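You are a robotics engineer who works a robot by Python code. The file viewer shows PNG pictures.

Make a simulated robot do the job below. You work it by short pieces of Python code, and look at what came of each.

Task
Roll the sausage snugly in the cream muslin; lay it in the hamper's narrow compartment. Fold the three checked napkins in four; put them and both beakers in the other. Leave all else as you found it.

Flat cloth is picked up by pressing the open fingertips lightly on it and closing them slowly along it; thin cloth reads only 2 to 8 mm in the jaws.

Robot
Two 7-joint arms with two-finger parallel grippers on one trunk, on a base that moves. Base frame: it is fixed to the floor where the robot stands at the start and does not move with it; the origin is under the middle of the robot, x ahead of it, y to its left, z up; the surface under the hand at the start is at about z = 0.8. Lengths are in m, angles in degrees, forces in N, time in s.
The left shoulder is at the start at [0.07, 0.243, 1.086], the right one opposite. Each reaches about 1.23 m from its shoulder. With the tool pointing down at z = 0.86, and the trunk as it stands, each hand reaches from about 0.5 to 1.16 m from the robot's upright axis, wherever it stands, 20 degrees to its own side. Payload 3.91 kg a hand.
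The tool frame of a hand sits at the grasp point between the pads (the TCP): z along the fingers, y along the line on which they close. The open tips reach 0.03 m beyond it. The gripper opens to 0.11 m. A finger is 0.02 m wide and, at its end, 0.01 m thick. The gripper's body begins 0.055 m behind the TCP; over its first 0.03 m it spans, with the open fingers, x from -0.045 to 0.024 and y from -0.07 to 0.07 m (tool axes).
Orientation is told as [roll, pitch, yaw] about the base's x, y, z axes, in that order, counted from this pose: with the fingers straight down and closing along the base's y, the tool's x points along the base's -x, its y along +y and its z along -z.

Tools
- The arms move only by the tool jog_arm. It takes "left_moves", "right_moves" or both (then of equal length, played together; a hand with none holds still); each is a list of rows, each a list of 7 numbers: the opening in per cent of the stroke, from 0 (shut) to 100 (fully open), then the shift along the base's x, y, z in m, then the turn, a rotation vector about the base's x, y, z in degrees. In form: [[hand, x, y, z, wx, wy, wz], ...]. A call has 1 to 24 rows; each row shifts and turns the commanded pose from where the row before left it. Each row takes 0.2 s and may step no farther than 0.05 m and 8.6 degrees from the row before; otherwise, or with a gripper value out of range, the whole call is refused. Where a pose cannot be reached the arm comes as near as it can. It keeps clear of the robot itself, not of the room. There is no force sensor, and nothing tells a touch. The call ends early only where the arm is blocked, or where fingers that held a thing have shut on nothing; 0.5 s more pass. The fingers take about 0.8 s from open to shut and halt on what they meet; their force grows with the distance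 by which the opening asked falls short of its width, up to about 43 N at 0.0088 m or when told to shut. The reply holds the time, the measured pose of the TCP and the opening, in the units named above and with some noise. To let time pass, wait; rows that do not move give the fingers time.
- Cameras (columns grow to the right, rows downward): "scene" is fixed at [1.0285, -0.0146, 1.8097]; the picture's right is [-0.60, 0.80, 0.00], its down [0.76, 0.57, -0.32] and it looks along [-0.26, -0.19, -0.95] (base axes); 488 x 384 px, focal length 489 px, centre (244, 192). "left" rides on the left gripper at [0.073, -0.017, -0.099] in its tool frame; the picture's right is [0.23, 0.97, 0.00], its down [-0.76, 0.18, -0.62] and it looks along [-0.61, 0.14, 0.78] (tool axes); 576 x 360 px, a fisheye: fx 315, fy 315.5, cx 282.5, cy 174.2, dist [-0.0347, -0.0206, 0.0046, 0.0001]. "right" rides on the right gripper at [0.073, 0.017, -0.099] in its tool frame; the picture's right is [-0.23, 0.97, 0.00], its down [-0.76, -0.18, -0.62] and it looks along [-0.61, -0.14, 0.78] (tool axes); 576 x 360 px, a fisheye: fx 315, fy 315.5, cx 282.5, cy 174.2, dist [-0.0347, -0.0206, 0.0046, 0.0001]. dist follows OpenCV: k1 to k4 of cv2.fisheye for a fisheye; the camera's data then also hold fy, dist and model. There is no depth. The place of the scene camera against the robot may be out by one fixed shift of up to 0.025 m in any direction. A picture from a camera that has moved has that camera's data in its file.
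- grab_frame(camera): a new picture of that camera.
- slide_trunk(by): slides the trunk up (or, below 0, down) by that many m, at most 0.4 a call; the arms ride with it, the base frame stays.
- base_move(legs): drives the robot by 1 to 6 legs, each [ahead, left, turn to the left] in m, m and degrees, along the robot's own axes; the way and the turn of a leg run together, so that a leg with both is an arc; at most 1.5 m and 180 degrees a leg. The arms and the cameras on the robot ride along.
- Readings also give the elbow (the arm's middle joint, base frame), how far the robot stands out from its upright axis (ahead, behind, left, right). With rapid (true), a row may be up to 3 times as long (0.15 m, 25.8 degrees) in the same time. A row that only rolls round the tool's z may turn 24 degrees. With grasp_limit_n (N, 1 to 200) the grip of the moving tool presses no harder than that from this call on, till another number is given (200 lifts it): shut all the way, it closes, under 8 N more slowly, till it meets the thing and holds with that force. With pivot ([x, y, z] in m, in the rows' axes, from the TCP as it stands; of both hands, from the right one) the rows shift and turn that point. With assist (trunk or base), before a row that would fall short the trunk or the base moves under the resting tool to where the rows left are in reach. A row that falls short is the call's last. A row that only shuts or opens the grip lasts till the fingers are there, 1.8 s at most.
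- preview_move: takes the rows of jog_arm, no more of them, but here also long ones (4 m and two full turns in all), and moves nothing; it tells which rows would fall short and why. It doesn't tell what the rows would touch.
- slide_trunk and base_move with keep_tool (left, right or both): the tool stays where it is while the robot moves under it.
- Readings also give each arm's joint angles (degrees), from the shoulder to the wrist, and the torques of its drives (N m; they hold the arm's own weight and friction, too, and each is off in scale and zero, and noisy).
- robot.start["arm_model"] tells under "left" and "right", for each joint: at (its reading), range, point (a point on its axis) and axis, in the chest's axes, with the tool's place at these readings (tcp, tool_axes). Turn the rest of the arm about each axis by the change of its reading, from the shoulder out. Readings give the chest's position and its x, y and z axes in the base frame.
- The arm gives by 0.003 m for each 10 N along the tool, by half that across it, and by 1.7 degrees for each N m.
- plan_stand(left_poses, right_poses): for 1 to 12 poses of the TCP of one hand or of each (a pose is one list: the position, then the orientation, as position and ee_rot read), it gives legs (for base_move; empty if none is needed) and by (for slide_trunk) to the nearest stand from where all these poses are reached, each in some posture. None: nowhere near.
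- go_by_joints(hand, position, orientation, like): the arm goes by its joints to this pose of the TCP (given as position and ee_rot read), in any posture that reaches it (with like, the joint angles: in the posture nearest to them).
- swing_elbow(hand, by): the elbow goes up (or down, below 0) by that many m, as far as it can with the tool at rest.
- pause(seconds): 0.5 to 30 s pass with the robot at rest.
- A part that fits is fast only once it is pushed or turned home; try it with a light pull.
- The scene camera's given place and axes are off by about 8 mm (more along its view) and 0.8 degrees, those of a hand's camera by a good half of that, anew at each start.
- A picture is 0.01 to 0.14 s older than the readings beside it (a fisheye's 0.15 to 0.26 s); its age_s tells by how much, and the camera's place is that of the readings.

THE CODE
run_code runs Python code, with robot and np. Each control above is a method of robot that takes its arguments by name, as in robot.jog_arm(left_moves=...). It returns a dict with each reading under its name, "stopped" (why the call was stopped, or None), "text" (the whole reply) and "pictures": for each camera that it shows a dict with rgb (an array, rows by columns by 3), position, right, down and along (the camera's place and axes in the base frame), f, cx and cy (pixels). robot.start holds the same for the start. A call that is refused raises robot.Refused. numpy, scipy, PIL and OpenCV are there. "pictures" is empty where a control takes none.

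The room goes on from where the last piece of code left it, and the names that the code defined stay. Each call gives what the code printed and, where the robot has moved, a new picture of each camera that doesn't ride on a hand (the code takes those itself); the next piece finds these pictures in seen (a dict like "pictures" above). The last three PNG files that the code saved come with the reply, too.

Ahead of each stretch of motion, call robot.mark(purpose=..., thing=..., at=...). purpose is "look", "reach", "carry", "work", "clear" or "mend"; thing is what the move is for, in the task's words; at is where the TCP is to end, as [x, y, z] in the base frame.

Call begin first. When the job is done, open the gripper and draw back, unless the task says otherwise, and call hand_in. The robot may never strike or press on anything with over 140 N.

Request:
begin()

```text
The code runs in /workdir/runs/start0.
t: 0.0
left_position: [0.8232, 0.2485, 1.0009]
left_ee_rot: [0.1, 0.1, 0.0]
left_grip_width: 0.11
left_joint angles: [96.4, 46.2, -86.8, 96.1, 94.9, -97.0, 50.3]
left_joint torques: [48.49, -4.22, 33.7, -3.17, -0.24, 0.26, 0.67]
left_elbow: [0.468, 0.607, 1.133]
right_position: [0.72, -0.4447, 0.9735]
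right_ee_rot: [0.0, 0.1, 0.0]
right_grip_width: 0.11
right_joint angles: [93.2, 68.1, -84.6, 107.5, -86.7, 97.3, -140.4]
right_joint torques: [29.94, -1.95, 19.01, -1.36, 0.14, 0.23, -0.25]
right_elbow: [0.305, -0.731, 1.103]
trunk travel left (down, up): [-0.531, 0.409]
robot x, y, heading: [-0.001, 0.0012, 0.0]
stands out: [0.88, 0.27, 0.69, 0.82]
chest position: [0.0101, -0.0014, 1.0853]
chest axes: [[1.0, 0.0001, -0.0094], [-0.0001, 1.0, 0.0013], [0.0094, -0.0013, 1.0]]
at 0 s; pictures: scene
```

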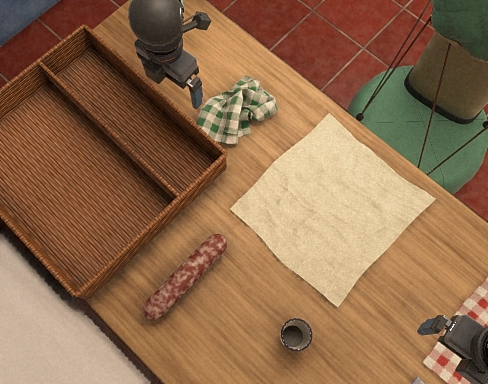

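```python
from PIL import Image
import cv2, json
print({k:v for k,v in robot.start.items() if k not in ('pictures','text')})
P={}
for c in ['scene','left','right']:
    r=robot.grab_frame(camera=c)
    p=r['pictures'][c]; P[c]=p
    print(c,{k:v for k,v in p.items() if k!='rgb'})
    im=Image.fromarray(p['rgb']); im.resize((im.width*2,im.height*2),Image.LANCZOS).save(c+'.png')
```

```text
{'stopped': None, 't': 0.0, 'left_position': [0.8232, 0.2485, 1.0009], 'left_ee_rot': [0.1, 0.1, 0.0], 'left_grip_width': 0.11, 'left_joint angles': [96.4, 46.2, -86.8, 96.1, 94.9, -97.0, 50.3], 'left_joint torques': [48.49, -4.22, 33.7, -3.17, -0.24, 0.26, 0.67], 'left_elbow': [0.468, 0.607, 1.133], 'right_position': [0.72, -0.4447, 0.9735], 'right_ee_rot': [0.0, 0.1, 0.0], 'right_grip_width': 0.11, 'right_joint angles': [93.2, 68.1, -84.6, 107.5, -86.7, 97.3, -140.4], 'right_joint torques': [29.94, -1.95, 19.01, -1.36, 0.14, 0.23, -0.25], 'right_elbow': [0.305, -0.731, 1.103], 'trunk travel left (down, up)': [-0.531, 0.409], 'robot x, y, heading': [-0.001, 0.0012, 0.0], 'stands out': [0.88, 0.27, 0.69, 0.82], 'chest position': [0.0101, -0.0014, 1.0853], 'chest axes': [[1.0, 0.0001, -0.0094], [-0.0001, 1.0, 0.0013], [0.0094, -0.0013, 1.0]], 'arm_model': {'left': {'at': [96.36, 46.2, -86.81, 96.12, 94.91, -96.97, 50.34], 'range': [[-66.0, 170.0], [-23.0, 147.0], [-147.0, 147.0], [2.0, 144.0], [-164.0, 164.0], [-115.0, 115.0], [-172.0, 172.0]], 'point': [[0.0598, 0.1573, 0.0011], [0.0598, 0.2439, 0.001], [0.1713, 0.361, 0.0143], [0.4577, 0.6087, 0.0507], [0.5868, 0.5105, 0.0756], [0.8011, 0.2513, 0.1208], [0.8021, 0.2512, 0.0658]], 'axis': [[0.0, -1.0, 0.0013], [-0.1201, 0.0013, 0.9928], [-0.6871, -0.7219, -0.0822], [0.1598, -0.0398, -0.9863], [-0.6315, 0.7638, -0.1331], [-0.7696, -0.6384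, -0.0122], [-0.017, 0.0014, 0.9999]], 'slides': [False, False, False, False, False, False, False], 'tcp': [0.8044, 0.251, -0.0692], 'tool_axes': [[-0.9999, -0.0002, -0.017], [-0.0001, 1.0, -0.0014], [0.017, -0.0014, -0.9999]]}, 'right': {'at': [93.24, 68.12, -84.62, 107.53, -86.65, 97.32, -140.37], 'range': [[-66.0, 170.0], [-23.0, 147.0], [-147.0, 147.0], [2.0, 144.0], [-164.0, 164.0], [-115.0, 115.0], [-172.0, 172.0]], 'point': [[0.0598, -0.1545, 0.0015], [0.0598, -0.2411, 0.0016], [0.1201, -0.3917, 0.0058], [0.2949, -0.7292, 0.0212], [0.4399, -0.6567, 0.0461], [0.6983, -0.4417, 0.0933], [0.6992, -0.4418, 0.0383]], 'axis': [[0.0, -1.0, 0.0013], [0.0659, -0.0013, -0.9978], [0.3718, -0.928, 0.0257], [-0.1523, -0.0336, 0.9878], [0.7613, 0.6334, 0.139], [-0.6381, 0.7698, -0.0131], [0.0173, -0.0027, -0.9998]], 'slides': [False, False, False, False, False, False, False], 'tcp': [0.7016, -0.4422, -0.0967], 'tool_axes': [[-0.9999, -0.0005, -0.0173], [-0.0005, 1.0, -0.0027], [0.0173, -0.0027, -0.9998]]}}}
scene {'position': array([ 1.0285, -0.0146,  1.8097]), 'right': array([-0.6031,  0.7977,  0.    ]), 'down': array([ 0.7558,  0.5715, -0.3197]), 'along': array([-0.255 , -0.1928, -0.9475]), 'f': 488.7, 'cx': 244.0, 'cy': 192.0, 'age_s': 0.027}
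left {'position': array([0.7511, 0.2316, 1.1002]), 'right': array([-0.2277,  0.9737,  0.0023]), 'down': array([0.7625, 0.1767, 0.6224]), 'along': array([ 0.6056,  0.1435, -0.7827]), 'f': 315.0, 'cx': 282.5, 'cy': 174.2, 'fy': 315.5, 'dist': array([-0.0347, -0.0206,  0.0046,  0.0001]), 'model': 'fisheye', 'age_s': 0.237}
right {'position': array([ 0.647 , -0.4269,  1.0732]), 'right': array([2.262e-01, 9.741e-01, 6.000e-04]), 'down': array([ 0.7626, -0.1775,  0.622 ]), 'along': array([ 0.606 , -0.1402, -0.783 ]), 'f': 315.0, 'cx': 282.5, 'cy': 174.2, 'fy': 315.5, 'dist': array([-0.0347, -0.0206,  0.0046,  0.0001]), 'model': 'fisheye', 'age_s': 0.193}
at 0 s; pictures: scene.png, left.png, right.png
```

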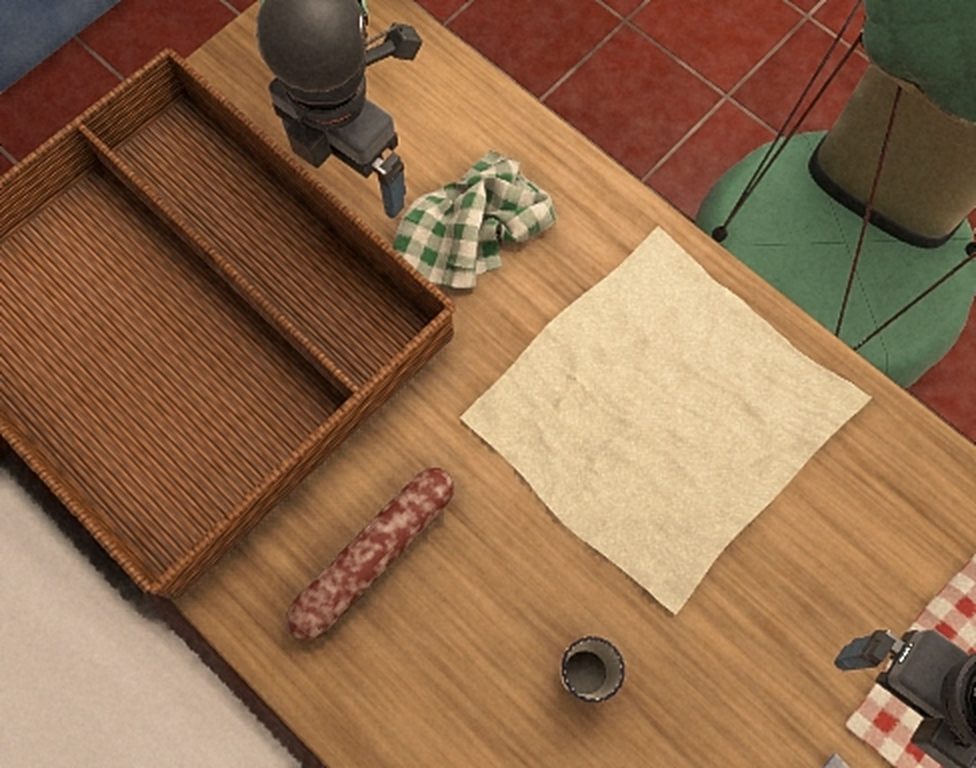

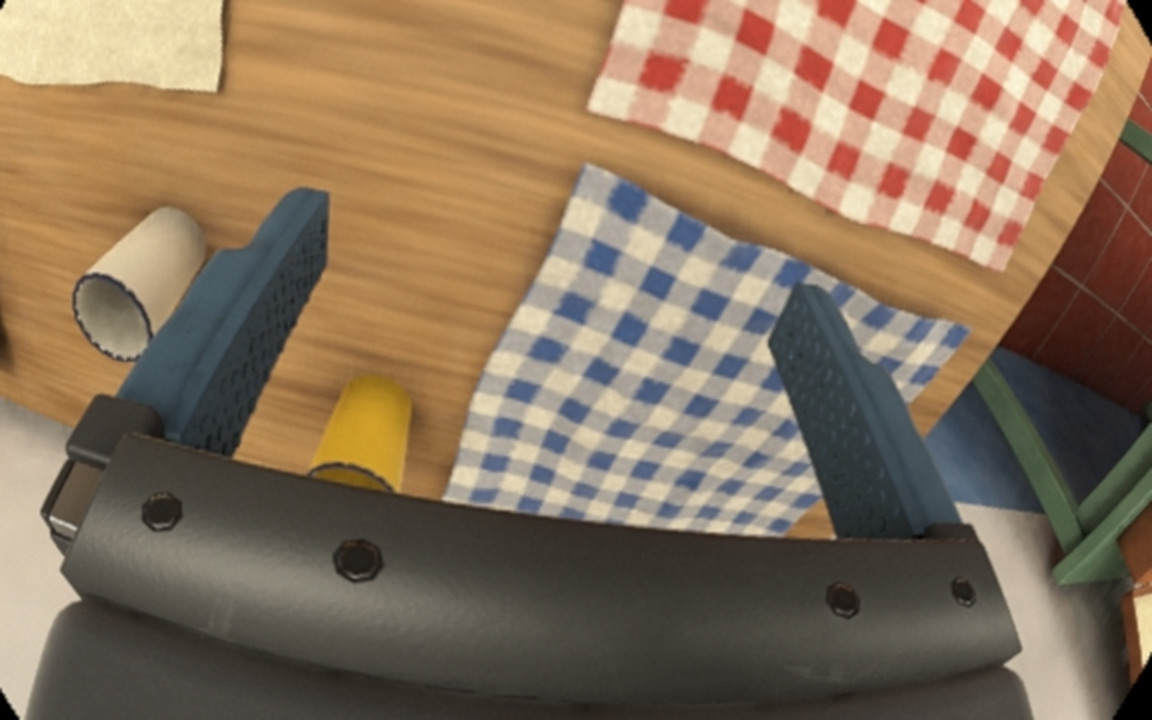

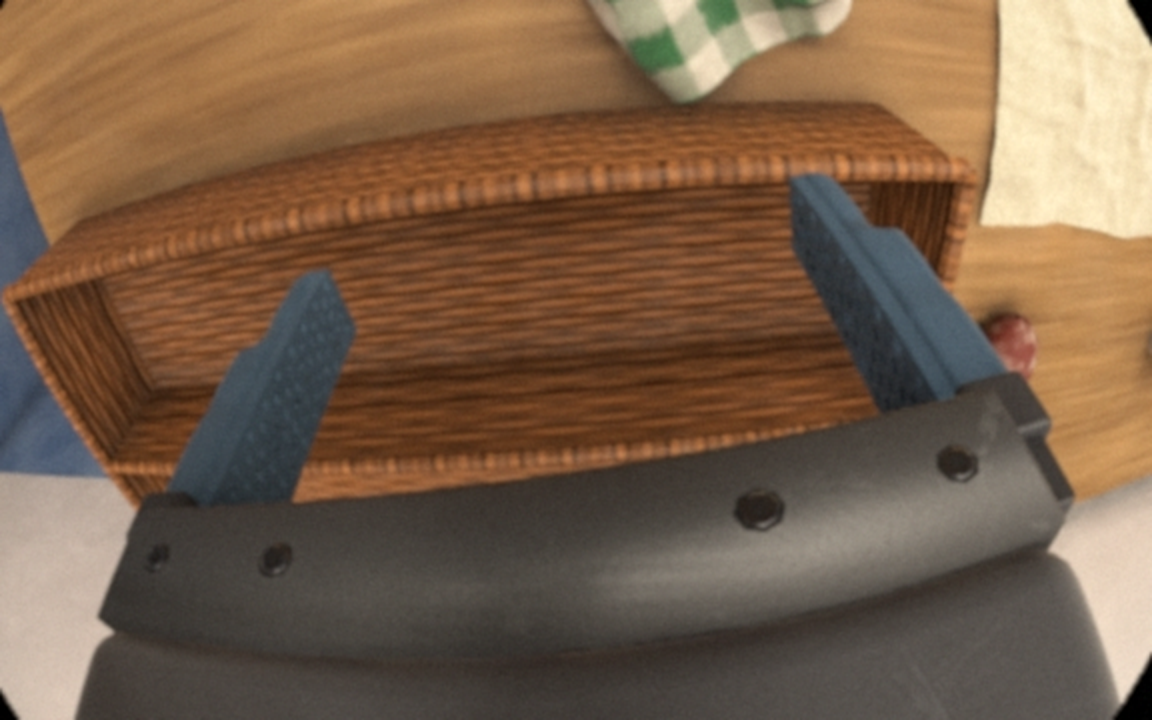

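```python
from PIL import ImageDraw
from scipy.spatial.transform import Rotation as Rot
np.set_printoptions(precision=4,suppress=True,linewidth=150)
def proj(p,X):
    X=np.asarray(X,float); d=X-p['position']
    x=d@p['right']; y=d@p['down']; z=d@p['along']
    if p.get('model')=='fisheye':
        r=np.hypot(x,y)+1e-12; th=np.arctan2(r,z); k=p['dist']
        td=th*(1+k[0]*th**2+k[1]*th**4+k[2]*th**6+k[3]*th**8)
        u=p['f']*td*x/r+p['cx']; v=p['fy']*td*y/r+p['cy']
        bad=th>1.3
        u=np.where(bad,-1e4,u)
    else:
        u=p['f']*x/z+p['cx']; v=p['f']*y/z+p['cy']
    return np.stack([u,v],-1)
def ray(p,u,v):
    if p.get('model')=='fisheye':
        a=(u-p['cx'])/p['f']; b=(v-p['cy'])/p['fy']; td=np.hypot(a,b)+1e-12; k=p['dist']; th=td
        for _ in range(30): th=td/(1+k[0]*th**2+k[1]*th**4+k[2]*th**6+k[3]*th**8)
        d=np.sin(th)*(a/td*p['right']+b/td*p['down'])+np.cos(th)*p['along']
    else:
        d=(u-p['cx'])/p['f']*p['right']+(v-p['cy'])/p['f']*p['down']+p['along']
    return d/np.linalg.norm(d)
def bp(p,u,v,z=0.8):
    d=ray(p,u,v); return p['position']+d*(z-p['position'][2])/d[2]
def tri(obs):
    A=np.zeros((3,3)); b=np.zeros(3)
    for p,u,v in obs:
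        d=ray(p,u,v); M=np.eye(3)-np.outer(d,d); A+=M; b+=M@p['position']
    X=np.linalg.solve(A,b)
    return X,[proj(p,X)-np.array([u,v]) for p,u,v in obs]
def ortho(p,x0,x1,y0,y1,z=0.8,s=1000,grid=0.05,name=None,marks=()):
    # up = +x, left = +y
    H=int((x1-x0)*s); W=int((y1-y0)*s)
    xs=x1-(np.arange(H)+.5)/s; ys=y1-(np.arange(W)+.5)/s
    X=np.stack(np.broadcast_arrays(xs[:,None],ys[None,:],np.full((1,1),z)),-1)
    uv=proj(p,X).astype(np.float32)
    im=cv2.remap(p['rgb'],uv[...,0],uv[...,1],cv2.INTER_CUBIC)
    im=Image.fromarray(im)
    if grid:
        d=ImageDraw.Draw(im,'RGBA')
        for x in np.arange(np.ceil(x0/grid)*grid,x1,grid):
            r=(x1-x)*s; d.line([0,r,W,r],fill=(0,255,255,70)); d.text((2,r-11),'%.2f'%x,fill=(255,255,255,255))
        for y in np.arange(np.ceil(y0/grid)*grid,y1,grid):
            c=(y1-y)*s; d.line([c,0,c,H],fill=(0,255,255,70)); d.text((c+2,2),'%.2f'%y,fill=(255,255,255,255))
        for m in marks:
            r=(x1-m[0])*s;c=(y1-m[1])*s; d.ellipse([c-3,r-3,c+3,r+3],outline=(255,0,255,255))
    if name: im.save(name)
    return im
ortho(P['scene'],0.35,1.2,-0.8,0.45,name='o1.png')
ortho(P['left'],0.35,1.2,-0.3,0.8,name='o2.png')
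ortho(P['right'],0.35,1.2,-0.9,0.1,name='o3.png')
P0=dict(P)
```

```text
at 0 s; pictures: o1.png, o2.png, o3.png
```

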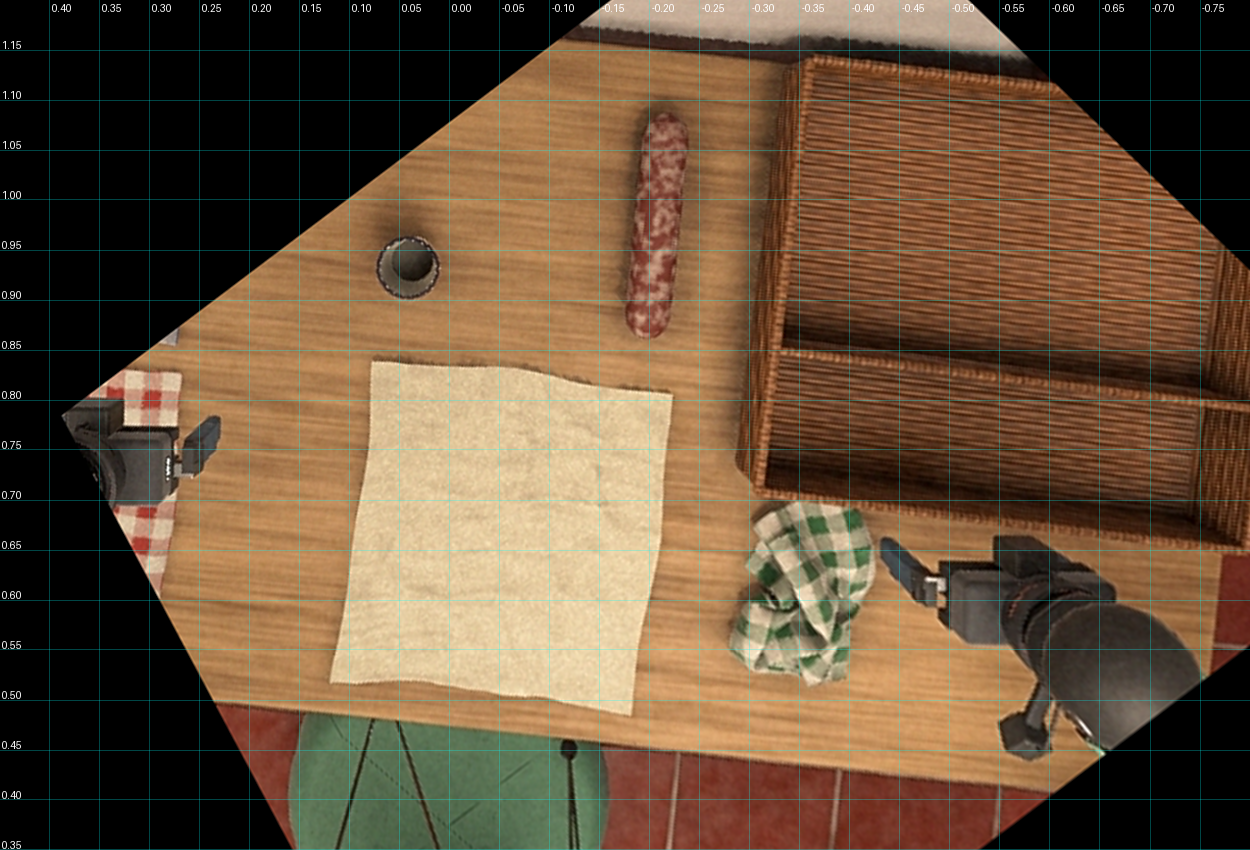

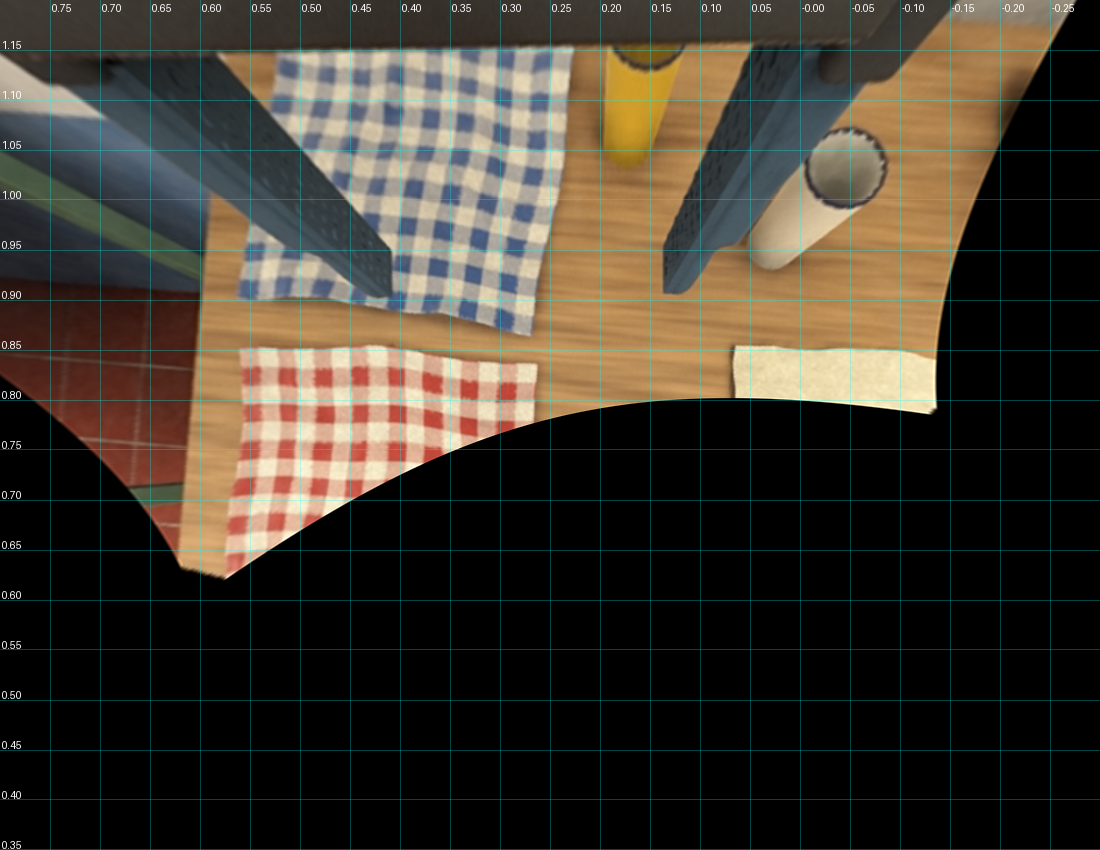

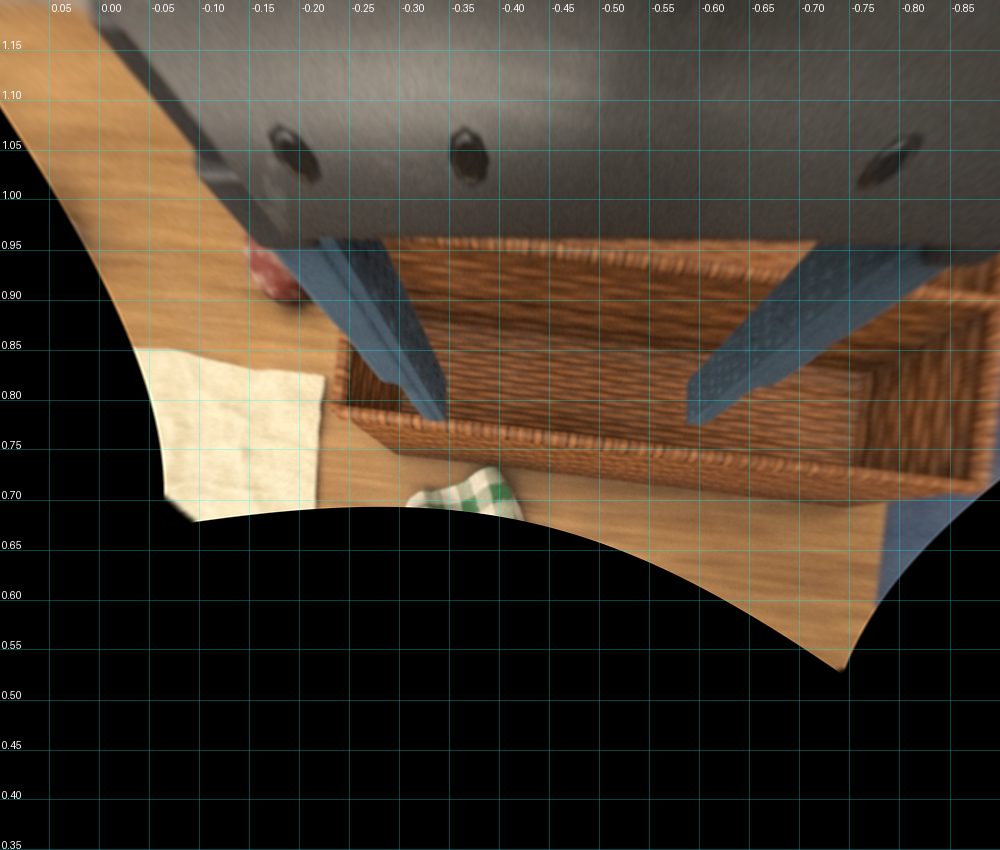

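```python
from scipy.spatial.transform import Slerp
from scipy.interpolate import PchipInterpolator, CubicSpline
R0=np.diag([-1.,1,-1])
def RE(rpy): return Rot.from_euler('xyz',rpy,degrees=True)
def RY(yaw,pitch=0,roll=0): return RE([roll,pitch,yaw])
S=robot.start
cmd={h:dict(p=np.array(S[h+'_position']),R=RE(S[h+'_ee_rot']),g=100.) for h in('left','right')}
last=S
LOG=[]
def show(r,j=False):
    s='t %.1f stop=%s'%(r['t'],r['stopped'])
    for h in('left','right'):
        s+='\n %s p=%s rot=%s w=%.4f  err=%s'%(h,np.array(r[h+'_position']),r[h+'_ee_rot'],r[h+'_grip_width'],np.round((np.array(r[h+'_position'])-cmd[h]['p'])*1000,1))
        if j: s+='\n   q=%s tq=%s el=%s'%(r[h+'_joint angles'],r[h+'_joint torques'],r[h+'_elbow'])
    print(s)
def rows_from(h,poses):
    p,R=cmd[h]['p'],cmd[h]['R']; rows=[]
    for q,Q,g in poses:
        rows.append([float(np.clip(g,0,100))]+list(map(float,q-p))+list(map(float,(Q*R.inv()).as_rotvec(degrees=True))))
        p,R=np.array(q),Q
    return rows
def spline(h,wps,n=None,v=0.04,w=7.5,ease=True):
    # wps: list of (pos, rot or None, grip or None); smooth path from the commanded pose
    ps=[cmd[h]['p']];Rs=[cmd[h]['R']];gs=[cmd[h]['g']]
    for a in wps:
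        ps.append(np.array(a[0],float)); Rs.append(a[1] if a[1] is not None else Rs[-1]); gs.append(a[2] if a[2] is not None else gs[-1])
    d=[max(np.linalg.norm(ps[i+1]-ps[i])/v,np.degrees((Rs[i+1]*Rs[i].inv()).magnitude())/w,0.3) for i in range(len(ps)-1)]
    t=np.r_[0,np.cumsum(d)]
    fp=PchipInterpolator(t,np.array(ps)); fr=Slerp(t,Rot.concatenate(Rs))
    def make(n):
        if ease and n>=4:
            wt=np.ones(n); wt[0]=0.55; wt[-1]=0.4; wt[-2]=0.8
        else: wt=np.ones(n)
        tt=np.clip(np.cumsum(wt)/wt.sum()*t[-1],0,t[-1])
        return [(fp(x),fr(x),np.interp(x,t,gs)) for x in tt]
    if n: return make(n)
    n=max(1,int(np.ceil(t[-1]+(1.2 if ease and t[-1]>2 else 0))))
    while True:
        out=make(n); r=np.array(rows_from(h,out))
        if np.linalg.norm(r[:,1:4],axis=1).max()<0.0495 and np.linalg.norm(r[:,4:],axis=1).max()<8.5: return out
        n+=1
def play(L=None,Rr=None,preview=False,quiet=False,**kw):
    global last
    n=max(len(L or []),len(Rr or []))
    if preview:
        a={}
        for h,ps in(('left',L),('right',Rr)):
            if ps:
                idx=np.unique(np.linspace(0,len(ps)-1,min(24,len(ps))).round().astype(int))
                a[h+'_moves']=rows_from(h,[ps[i] for i in idx])
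        r=robot.preview_move(**a); print(r['text']); return r
    k=int(np.ceil(n/24)); cuts=np.linspace(0,n,k+1).round().astype(int)
    for i0,i1 in zip(cuts[:-1],cuts[1:]):
        a={}
        for h,ps in(('left',L),('right',Rr)):
            if ps: a[h+'_moves']=rows_from(h,ps[i0:i1])
        r=robot.jog_arm(**a,**kw); last=r
        for h,ps in(('left',L),('right',Rr)):
            if ps: cmd[h]=dict(p=np.array(ps[i1-1][0]),R=ps[i1-1][1],g=float(ps[i1-1][2]))
        LOG.append(({h:dict(cmd[h]) for h in cmd},{k:v for k,v in r.items() if k!='pictures'}))
        if r['stopped']:
            print('STOPPED',r['text']); break
    if not quiet: show(r)
    return r
def go(L=None,Rr=None,v=0.04,w=7.5,n=None,ease=True,preview=False,quiet=False,**kw):
    if n is None: n=max(len(spline(h,x,v=v,w=w,ease=ease)) for h,x in(('left',L),('right',Rr)) if x)
    return play(spline('left',L,n=n,v=v,w=w,ease=ease) if L else None,spline('right',Rr,n=n,v=v,w=w,ease=ease) if Rr else None,preview=preview,quiet=quiet,**kw)
SH=[]
def snap(*cs):
    out=[]
    for c in cs:
        r=robot.grab_frame(camera=c); p=r['pictures'][c]; p=dict(p); p['cam']=c
        if c!='scene' and c+'_position' in r: p['tcp']=np.array(r[c+'_position']); p['rot']=r[c+'_ee_rot']; p['w']=r[c+'_grip_width']
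        p['id']=len(SH); SH.append(p); P[c]=p; out.append(p)
    return out
def big(p,name,k=2,box=None):
    im=Image.fromarray(p['rgb'])
    if box: im=im.crop(box)
    im.resize((int(im.width*k),int(im.height*k)),Image.BICUBIC).save(name)
r=robot.grab_frame(camera='scene'); print(r.keys()); print(r['text'])
snap('scene','left','right')
go(Rr=[([0.975,-0.21,0.95],RY(-6),75),([0.985,-0.21,0.835],None,None),([0.95,-0.2,0.92],RY(-20),None),([0.63,-0.045,0.88],RY(-96),None),([0.63,-0.045,0.835],RY(-96),None),([0.6,-0.08,0.9],RY(-70),None),([0.52,-0.13,0.83],RY(-6),None)],preview=True)
go(L=[([0.55,0.06,0.9],RY(-6),75),([0.545,0.04,0.83],None,None)],preview=True)
```

```text
dict_keys(['stopped', 'text', 'taken', 'pictures'])
taken
every row is in reach
every row is in reach
at 0 s; pictures: scene
```

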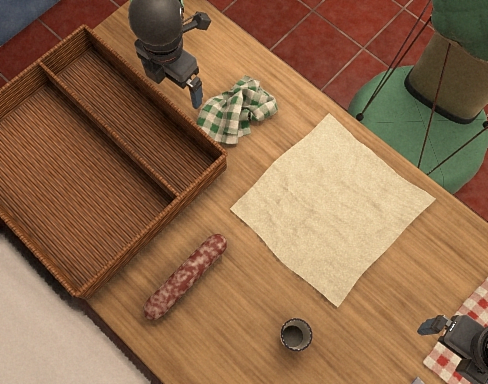

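```python
def snap(*cs):
    out=[]
    for c in cs:
        r=robot.grab_frame(camera=c); p=dict(r['pictures'][c]); p['cam']=c
        p['read']={k:v for k,v in last.items() if k not in('pictures','text','arm_model')}
        p['id']=len(SH); SH.append(p); P[c]=p; out.append(p)
    return out
for p in SH: p['read']={k:v for k,v in S.items() if k not in('pictures','text','arm_model')}
robot.mark(purpose='reach',thing='sausage',at=[0.99,-0.21,0.835])
go(Rr=[([0.88,-0.29,0.97],RY(-4),90),([0.98,-0.21,0.92],RY(-6),80)])
snap('scene','right')
big(P['right'],'a.png'); ortho(P['right'],0.8,1.25,-0.5,0.1,z=0.822,s=1500,name='b.png'); print(P['right']['id'])
```

```text
t 3.5 stop=None
 left p=[0.8232 0.2504 1.0003] rot=[0.0, 0.2, 0.0] w=0.1100  err=[ 0.   1.9 -0.6]
 right p=[ 0.9787 -0.2091  0.9219] rot=[-0.1, -0.1, -5.7] w=0.0891  err=[-1.3  0.9  1.9]
4
at 3 s; pictures: scene, a.png, b.png
```

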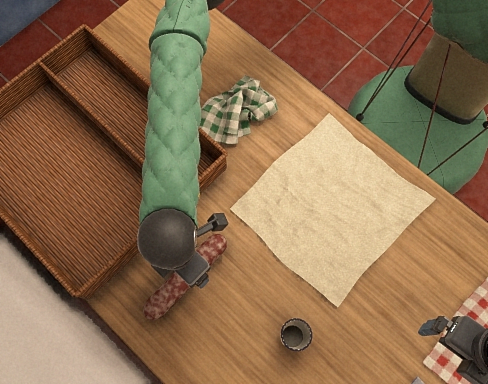

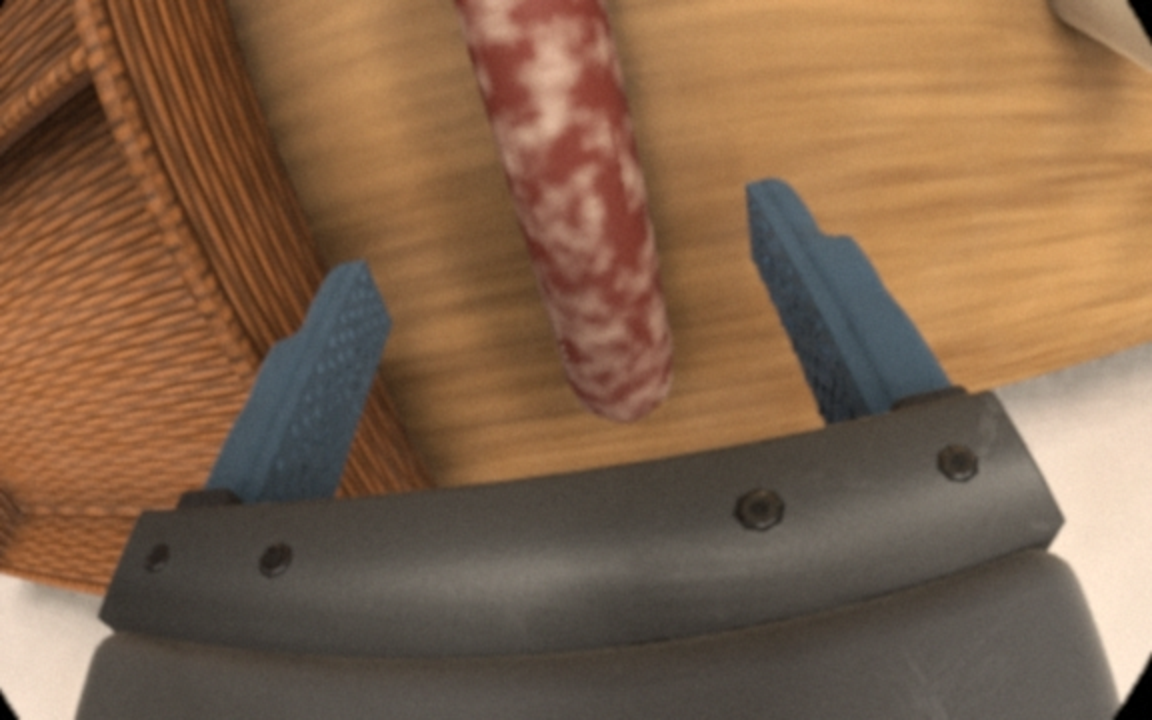

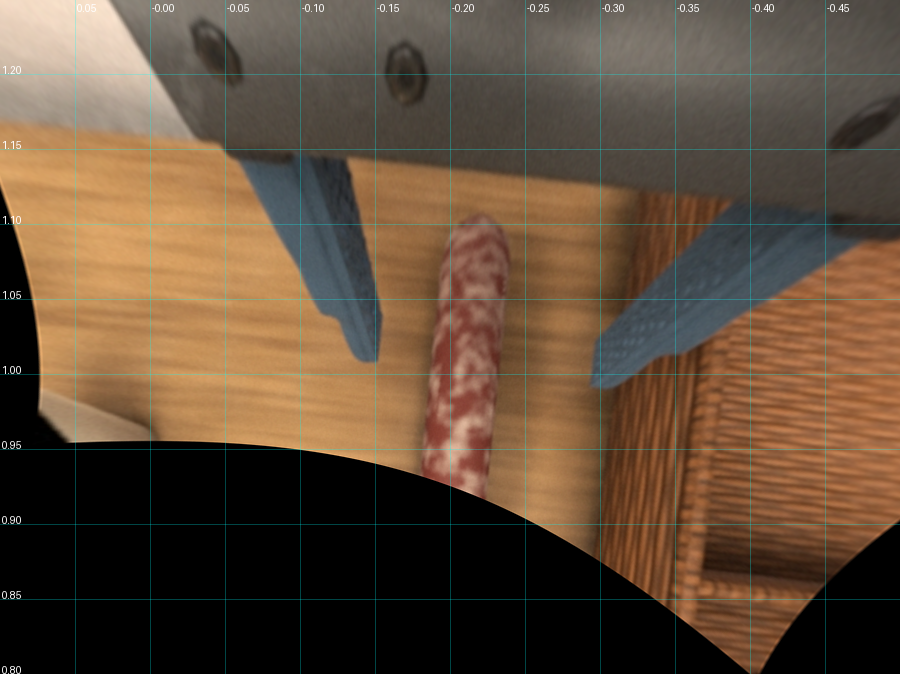

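```python
def toolpose(p,h=None):
    h=h or p['cam']; rd=p['read']; return np.array(rd[h+'_position']),RE(rd[h+'_ee_rot']).as_matrix()@R0,rd[h+'_grip_width']
def crop(p,u,v,hw=20,k=8,pts=()):
    u0,v0=int(round(u))-hw,int(round(v))-hw
    im=Image.fromarray(p['rgb']).crop((u0,v0,u0+2*hw,v0+2*hw)).resize((2*hw*k,2*hw*k),Image.BICUBIC)
    d=ImageDraw.Draw(im,'RGBA')
    for a in range((u0//10+1)*10,u0+2*hw,10):
        c=(a-u0+.5)*k; d.line([c,0,c,2*hw*k],fill=(0,255,255,80)); d.text((c+2,0),str(a),fill='white')
    for a in range((v0//10+1)*10,v0+2*hw,10):
        c=(a-v0+.5)*k; d.line([0,c,2*hw*k,c],fill=(0,255,255,80)); d.text((0,c+1),str(a),fill='white')
    for q in pts:
        a=(q[0]-u0+.5)*k;b=(q[1]-v0+.5)*k; d.ellipse([a-3,b-3,a+3,b+3],outline=(255,0,255))
    return im
def sheet(ims,name,cols=4):
    w=max(i.width for i in ims);h=max(i.height for i in ims); rows=(len(ims)+cols-1)//cols
    o=Image.new('RGB',(min(cols,len(ims))*(w+4),rows*(h+4)))
    for k,i in enumerate(ims): o.paste(i,((k%cols)*(w+4),(k//cols)*(h+4)))
    o.save(name)
ims=[]
for i in (1,2,4):
    p=SH[i]; t,M,w=toolpose(p)
    print(i,M.T@(p['position']-t))
    for s in(-1,1):
        pts=[proj(p,t+M@np.array([a,s*(w/2+b),0.03])) for a in(-.01,.01) for b in(0,0.01)]
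        c=np.mean(pts,0); ims.append(crop(p,c[0],c[1],hw=35,k=5,pts=pts))
sheet(ims,'a.png',3)
ims=[crop(SH[0],*q,hw=15,k=10) for q in[(339,307),(230,209),(423,362),(412,380)]]+[crop(SH[1],109,46,hw=15,k=10),crop(SH[2],490,112,hw=15,k=10),crop(SH[1],294,55,hw=15,k=10),crop(SH[1],293,82,hw=15,k=10)]
sheet(ims,'b.png')
```

```text
1 [ 0.0723 -0.0167 -0.0992]
2 [ 0.0732  0.0178 -0.0996]
4 [ 0.0731  0.0177 -0.0995]
at 3 s; pictures: a.png, b.png
```

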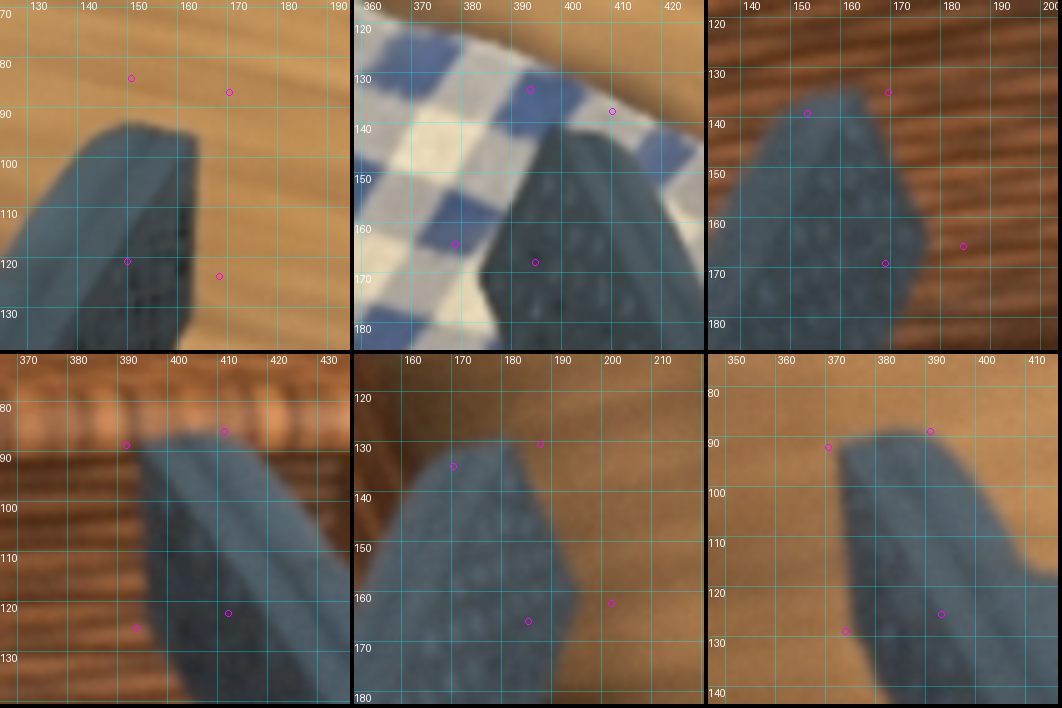

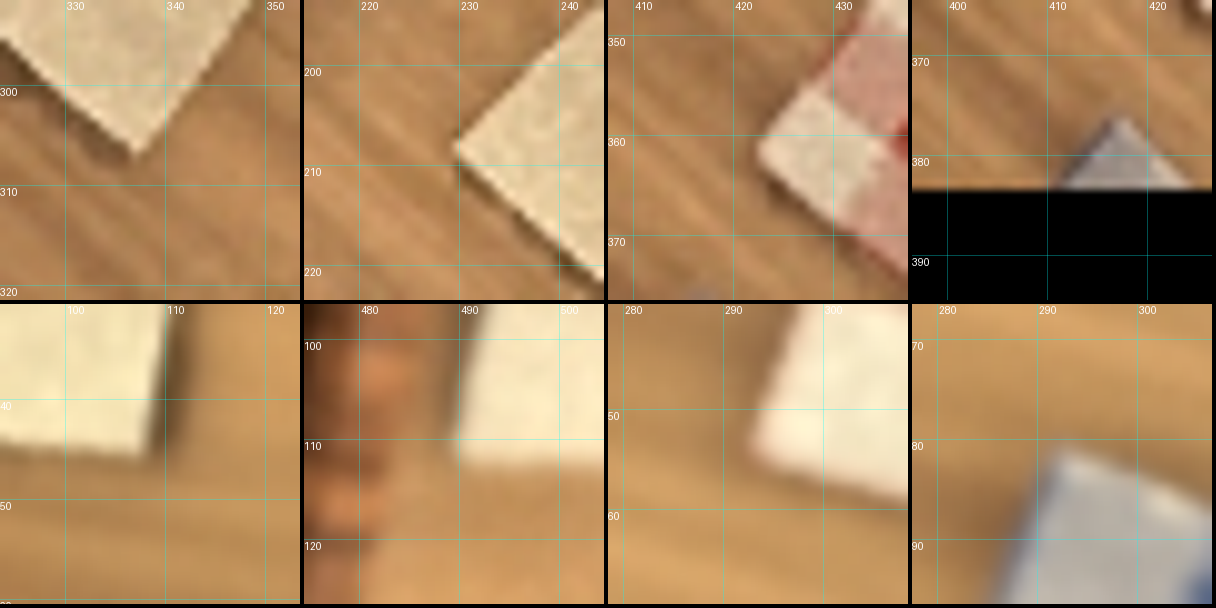

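```python
from scipy.optimize import least_squares
CAL={c:np.zeros(6) for c in('scene','left','right')}
def cal(p,c=None):
    c=CAL[p['cam']] if c is None else c
    A=np.array([p['right'],p['down'],p['along']]).T
    u,s,vt=np.linalg.svd(A); A=u@vt
    q=dict(p); q['position']=p['position']+A@c[:3]; B=A@Rot.from_rotvec(c[3:]).as_matrix()
    q['right'],q['down'],q['along']=B.T; return q
# pixel index convention: u index; principal point of scene is size/2 -> index 243.5
TIPS=[(1,1,-1,164,96),(1,-1,-1,162.5,131),(1,1,1,398,140.5),(1,-1,1,383,171),
      (2,1,-1,163.5,133.5),(2,-1,-1,177.5,165),(2,1,1,394,88.5),(2,-1,1,395.5,125),
      (4,1,-1,182,129.5),(4,-1,-1,195.5,161),(4,1,1,372.5,91),(4,-1,1,374.5,128)]
PTS={'mFL':(0.003,[(0,337.3,307.2),(1,108,46)]),'mFR':(0.003,[(0,229.2,208.3),(2,489.3,112.5)]),
     'rFR':(0.003,[(0,422.3,361.7),(1,292.5,54.7)]),'bNR':(0.003,[(0,417,375.8),(1,292,80.5)])}
EXTRA=[]
def BA(verbose=True):
    global ZT,XP
    names=list(PTS); X0=[]
    for n in names:
        h,o=PTS[n]
        X0.append(bp(SH[o[0][0]],o[0][1],o[0][2],0.8+h) if h is not None else tri([(SH[i],u,v) for i,u,v in o])[0])
    x0=np.r_[np.zeros(18),0.8,0.002,0.03,np.ravel(X0)]
    cams=['scene','left','right']
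    def f(x):
        C={c:x[6*i:6*i+6] for i,c in enumerate(cams)}; zt,gp,tl=x[18:21]; X=x[21:].reshape(-1,3); r=[]
        r+=list(C['scene'][:3]/0.014)+list(C['scene'][3:]/np.radians(.6))
        for c in('left','right'): r+=list(C[c][:3]/0.003)+list(C[c][3:]/np.radians(.35))
        r+=[(zt-0.8)/0.015,(gp-0.001)/0.002,(tl-0.03)/0.002]
        cache={}
        def pc(i):
            if i not in cache: cache[i]=cal(SH[i],C[SH[i]['cam']])
            return cache[i]
        for i,a,s,u,v in TIPS:
            t,M,w=toolpose(SH[i]); r+=list((proj(pc(i),t+M@np.array([a*.01,s*(w/2+gp),tl]))-[u,v])/1.5)
        for n,Xn in zip(names,X):
            h,o=PTS[n]
            if h is not None: r.append((Xn[2]-zt-h)/0.0015)
            for i,u,v in o: r+=list((proj(pc(i),Xn)-[u,v])/(0.5 if SH[i]['cam']=='scene' else 1.2))
        for e in EXTRA: r+=list(e(pc,zt,gp,tl))
        return np.array(r)
    s=least_squares(f,x0,x_scale=0.003,loss='soft_l1',f_scale=2)
    cov=np.linalg.inv(s.jac.T@s.jac); sd=np.sqrt(np.diag(cov))
    for i,c in enumerate(cams): CAL[c]=s.x[6*i:6*i+6]
    ZT=s.x[18]; XP=dict(zip(names,s.x[21:].reshape(-1,3)))
    if verbose:
        for c in cams: print(c,np.round(CAL[c][:3]*1000,1),np.round(np.degrees(CAL[c][3:]),2))
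        print('zt,gap,tl',s.x[18:21],sd[18:21],'rms',np.sqrt(np.mean(s.fun**2)),'max',np.abs(s.fun).max())
        for n in names[:25]: print(n,XP[n])
BA()
ortho(cal(SH[0]),0.8,1.25,-0.5,0.1,z=ZT+0.022,s=1500,name='a.png')
ortho(cal(SH[4]),0.8,1.25,-0.5,0.1,z=ZT+0.022,s=1500,name='b.png')
```

```text
scene [-7.2 -0.1 -6.6] [-0.15 -0.31 -0.8 ]
left [ 0.3 -3.4  0.7] [ 0.01 -0.08  0.39]
right [ 1.1  0.8 -0.2] [-0.01  0.16 -0.41]
zt,gap,tl [0.8053 0.0021 0.0294] [0.0033 0.0007 0.0017] rms 0.4331620498706934 max 1.3327610520336468
mFL [0.8469 0.0718 0.8088]
mFR [ 0.8179 -0.2293  0.8084]
rFR [0.8305 0.2613 0.8085]
bNR [0.8581 0.2671 0.8076]
at 3 s; pictures: a.png, b.png
```

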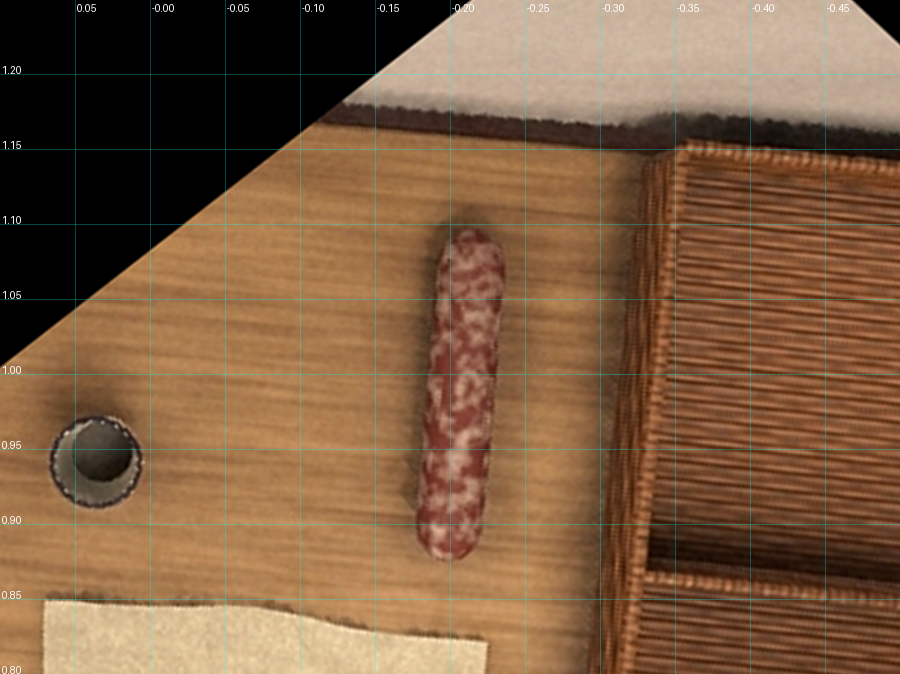

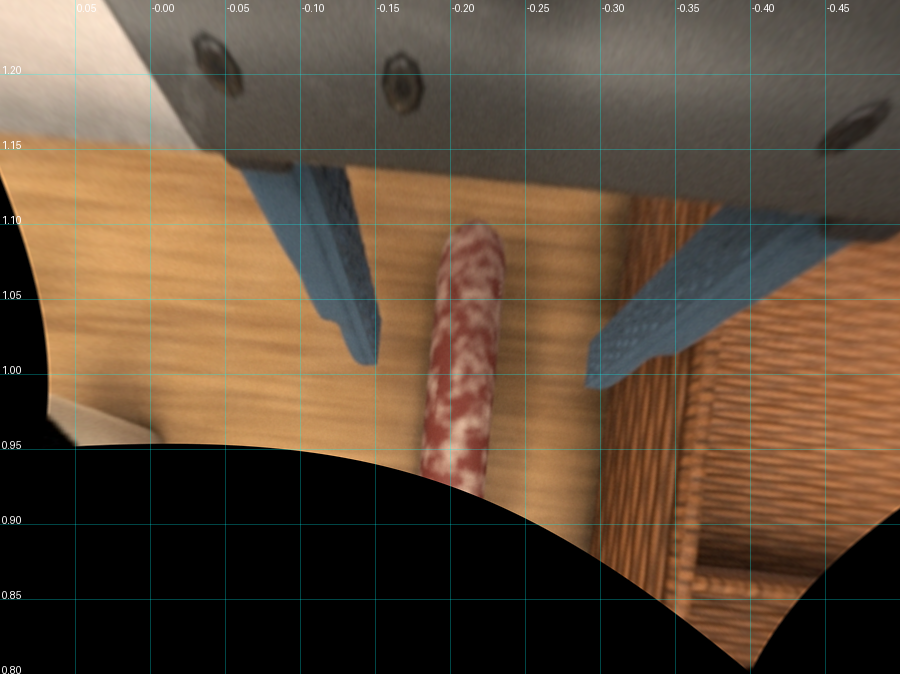

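```python
robot.mark(purpose='reach',thing='sausage',at=[0.987,-0.207,0.845])
go(Rr=[([0.987,-0.207,0.845],RY(-5),62)],v=0.03)
r=play(Rr=[(cmd['right']['p'],cmd['right']['R'],0)],grasp_limit_n=12)
show(r,True)
snap('right'); big(P['right'],'a.png')
ortho(cal(SH[3]),0.42,0.92,-0.35,0.2,z=ZT+0.003,s=1800,name='b.png')
```

```text
t 5.0 stop=None
 left p=[0.8233 0.2504 1.0003] rot=[0.0, 0.1, 0.0] w=0.1100  err=[ 0.1  1.9 -0.6]
 right p=[ 0.9859 -0.2066  0.8462] rot=[0.0, -0.2, -5.2] w=0.0677  err=[-1.1  0.4  1.2]
t 6.8 stop=None
 left p=[0.8234 0.2505 1.0001] rot=[0.0, 0.2, 0.0] w=0.1100  err=[ 0.2  2.  -0.8]
 right p=[ 0.9859 -0.2066  0.8464] rot=[0.0, -0.3, -5.1] w=0.0457  err=[-1.1  0.4  1.4]
t 6.8 stop=None
 left p=[0.8234 0.2505 1.0001] rot=[0.0, 0.2, 0.0] w=0.1100  err=[ 0.2  2.  -0.8]
   q=[96.5, 46.3, -86.7, 96.4, 95.0, -97.1, 50.5] tq=[48.4, -3.84, 33.11, -2.87, -0.25, 0.14, 0.72] el=[0.467, 0.6079, 1.133]
 right p=[ 0.9859 -0.2066  0.8464] rot=[0.0, -0.3, -5.1] w=0.0457  err=[-1.1  0.4  1.4]
   q=[86.4, 30.3, -87.6, 67.9, -93.6, 88.6, -137.2] tq=[51.51, 1.33, 16.97, 0.38, 0.13, 0.45, -0.23] el=[0.555, -0.483, 1.056]
at 7 s; pictures: scene, a.png, b.png
```

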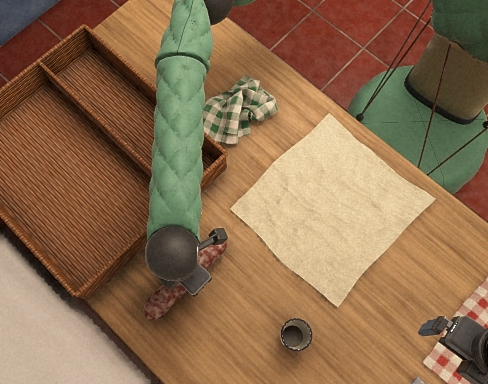

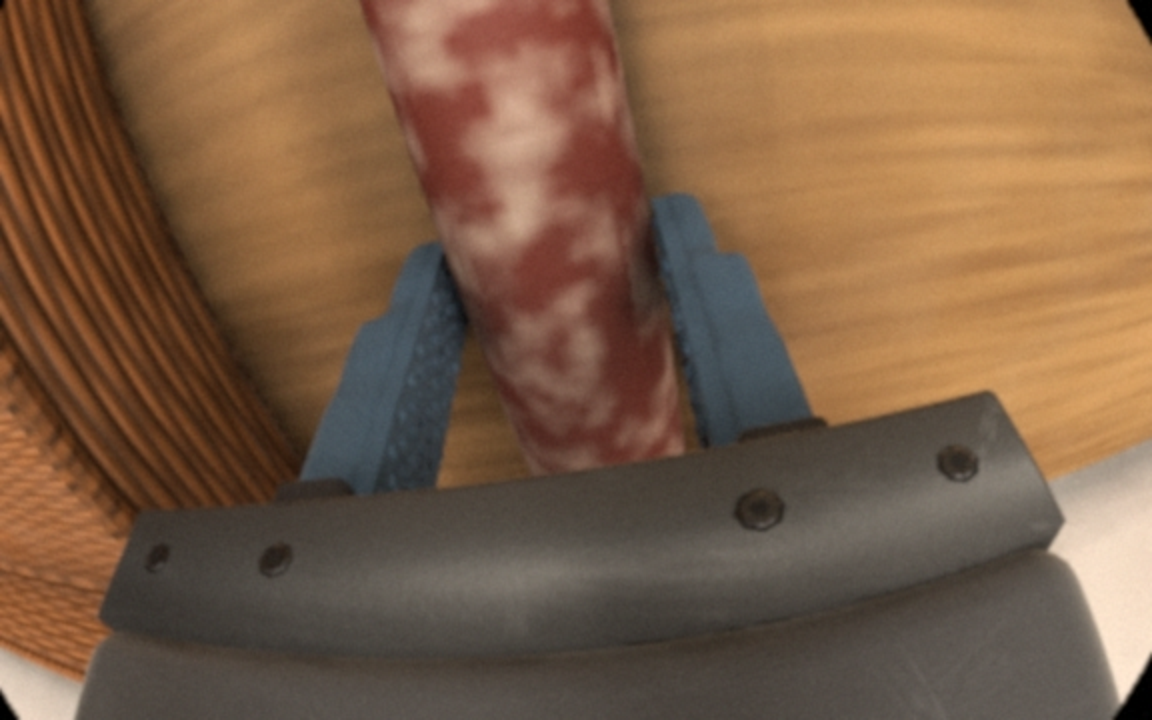

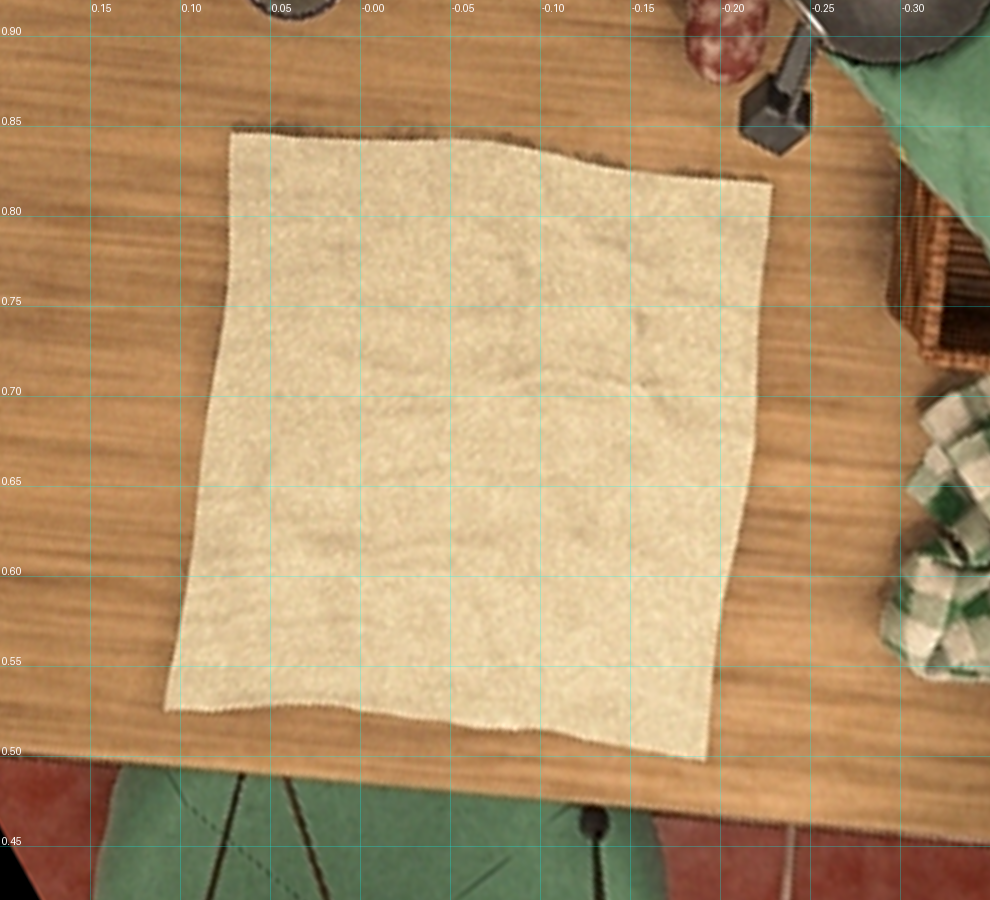

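```python
robot.mark(purpose='carry',thing='sausage',at=[0.647,-0.06,0.85])
go(Rr=[([0.978,-0.2,0.885],RY(-8),None),([0.84,-0.12,0.905],RY(-50),None),([0.655,-0.061,0.878],RY(-95),None),([0.647,-0.06,0.860],RY(-96),None)],v=0.035)
show(last,True)
snap('scene','right'); big(P['right'],'a.png')
ortho(cal(P['scene']),0.42,0.92,-0.35,0.2,z=ZT+0.035,s=1800,name='b.png')
```

```text
t 10.2 stop=None
 left p=[0.8236 0.2504 0.9999] rot=[0.0, 0.2, 0.0] w=0.1100  err=[ 0.4  1.9 -1. ]
 right p=[ 0.6459 -0.0588  0.8614] rot=[-0.2, -0.4, -95.7] w=0.0457  err=[-1.1  1.2  1.4]
t 10.2 stop=None
 left p=[0.8236 0.2504 0.9999] rot=[0.0, 0.2, 0.0] w=0.1100  err=[ 0.4  1.9 -1. ]
   q=[96.7, 46.2, -87.1, 96.2, 95.1, -96.9, 50.4] tq=[49.01, -4.21, 33.46, -3.43, -0.33, 0.17, 0.63] el=[0.468, 0.607, 1.134]
 right p=[ 0.6459 -0.0588  0.8614] rot=[-0.2, -0.4, -95.7] w=0.0457  err=[-1.1  1.2  1.4]
   q=[85.8, 37.9, -88.3, 118.7, -93.8, 91.0, -3.5] tq=[41.11, 1.07, 19.96, 0.49, 0.08, 0.16, -0.27] el=[0.518, -0.545, 1.054]
at 10 s; pictures: scene, a.png, b.png
```

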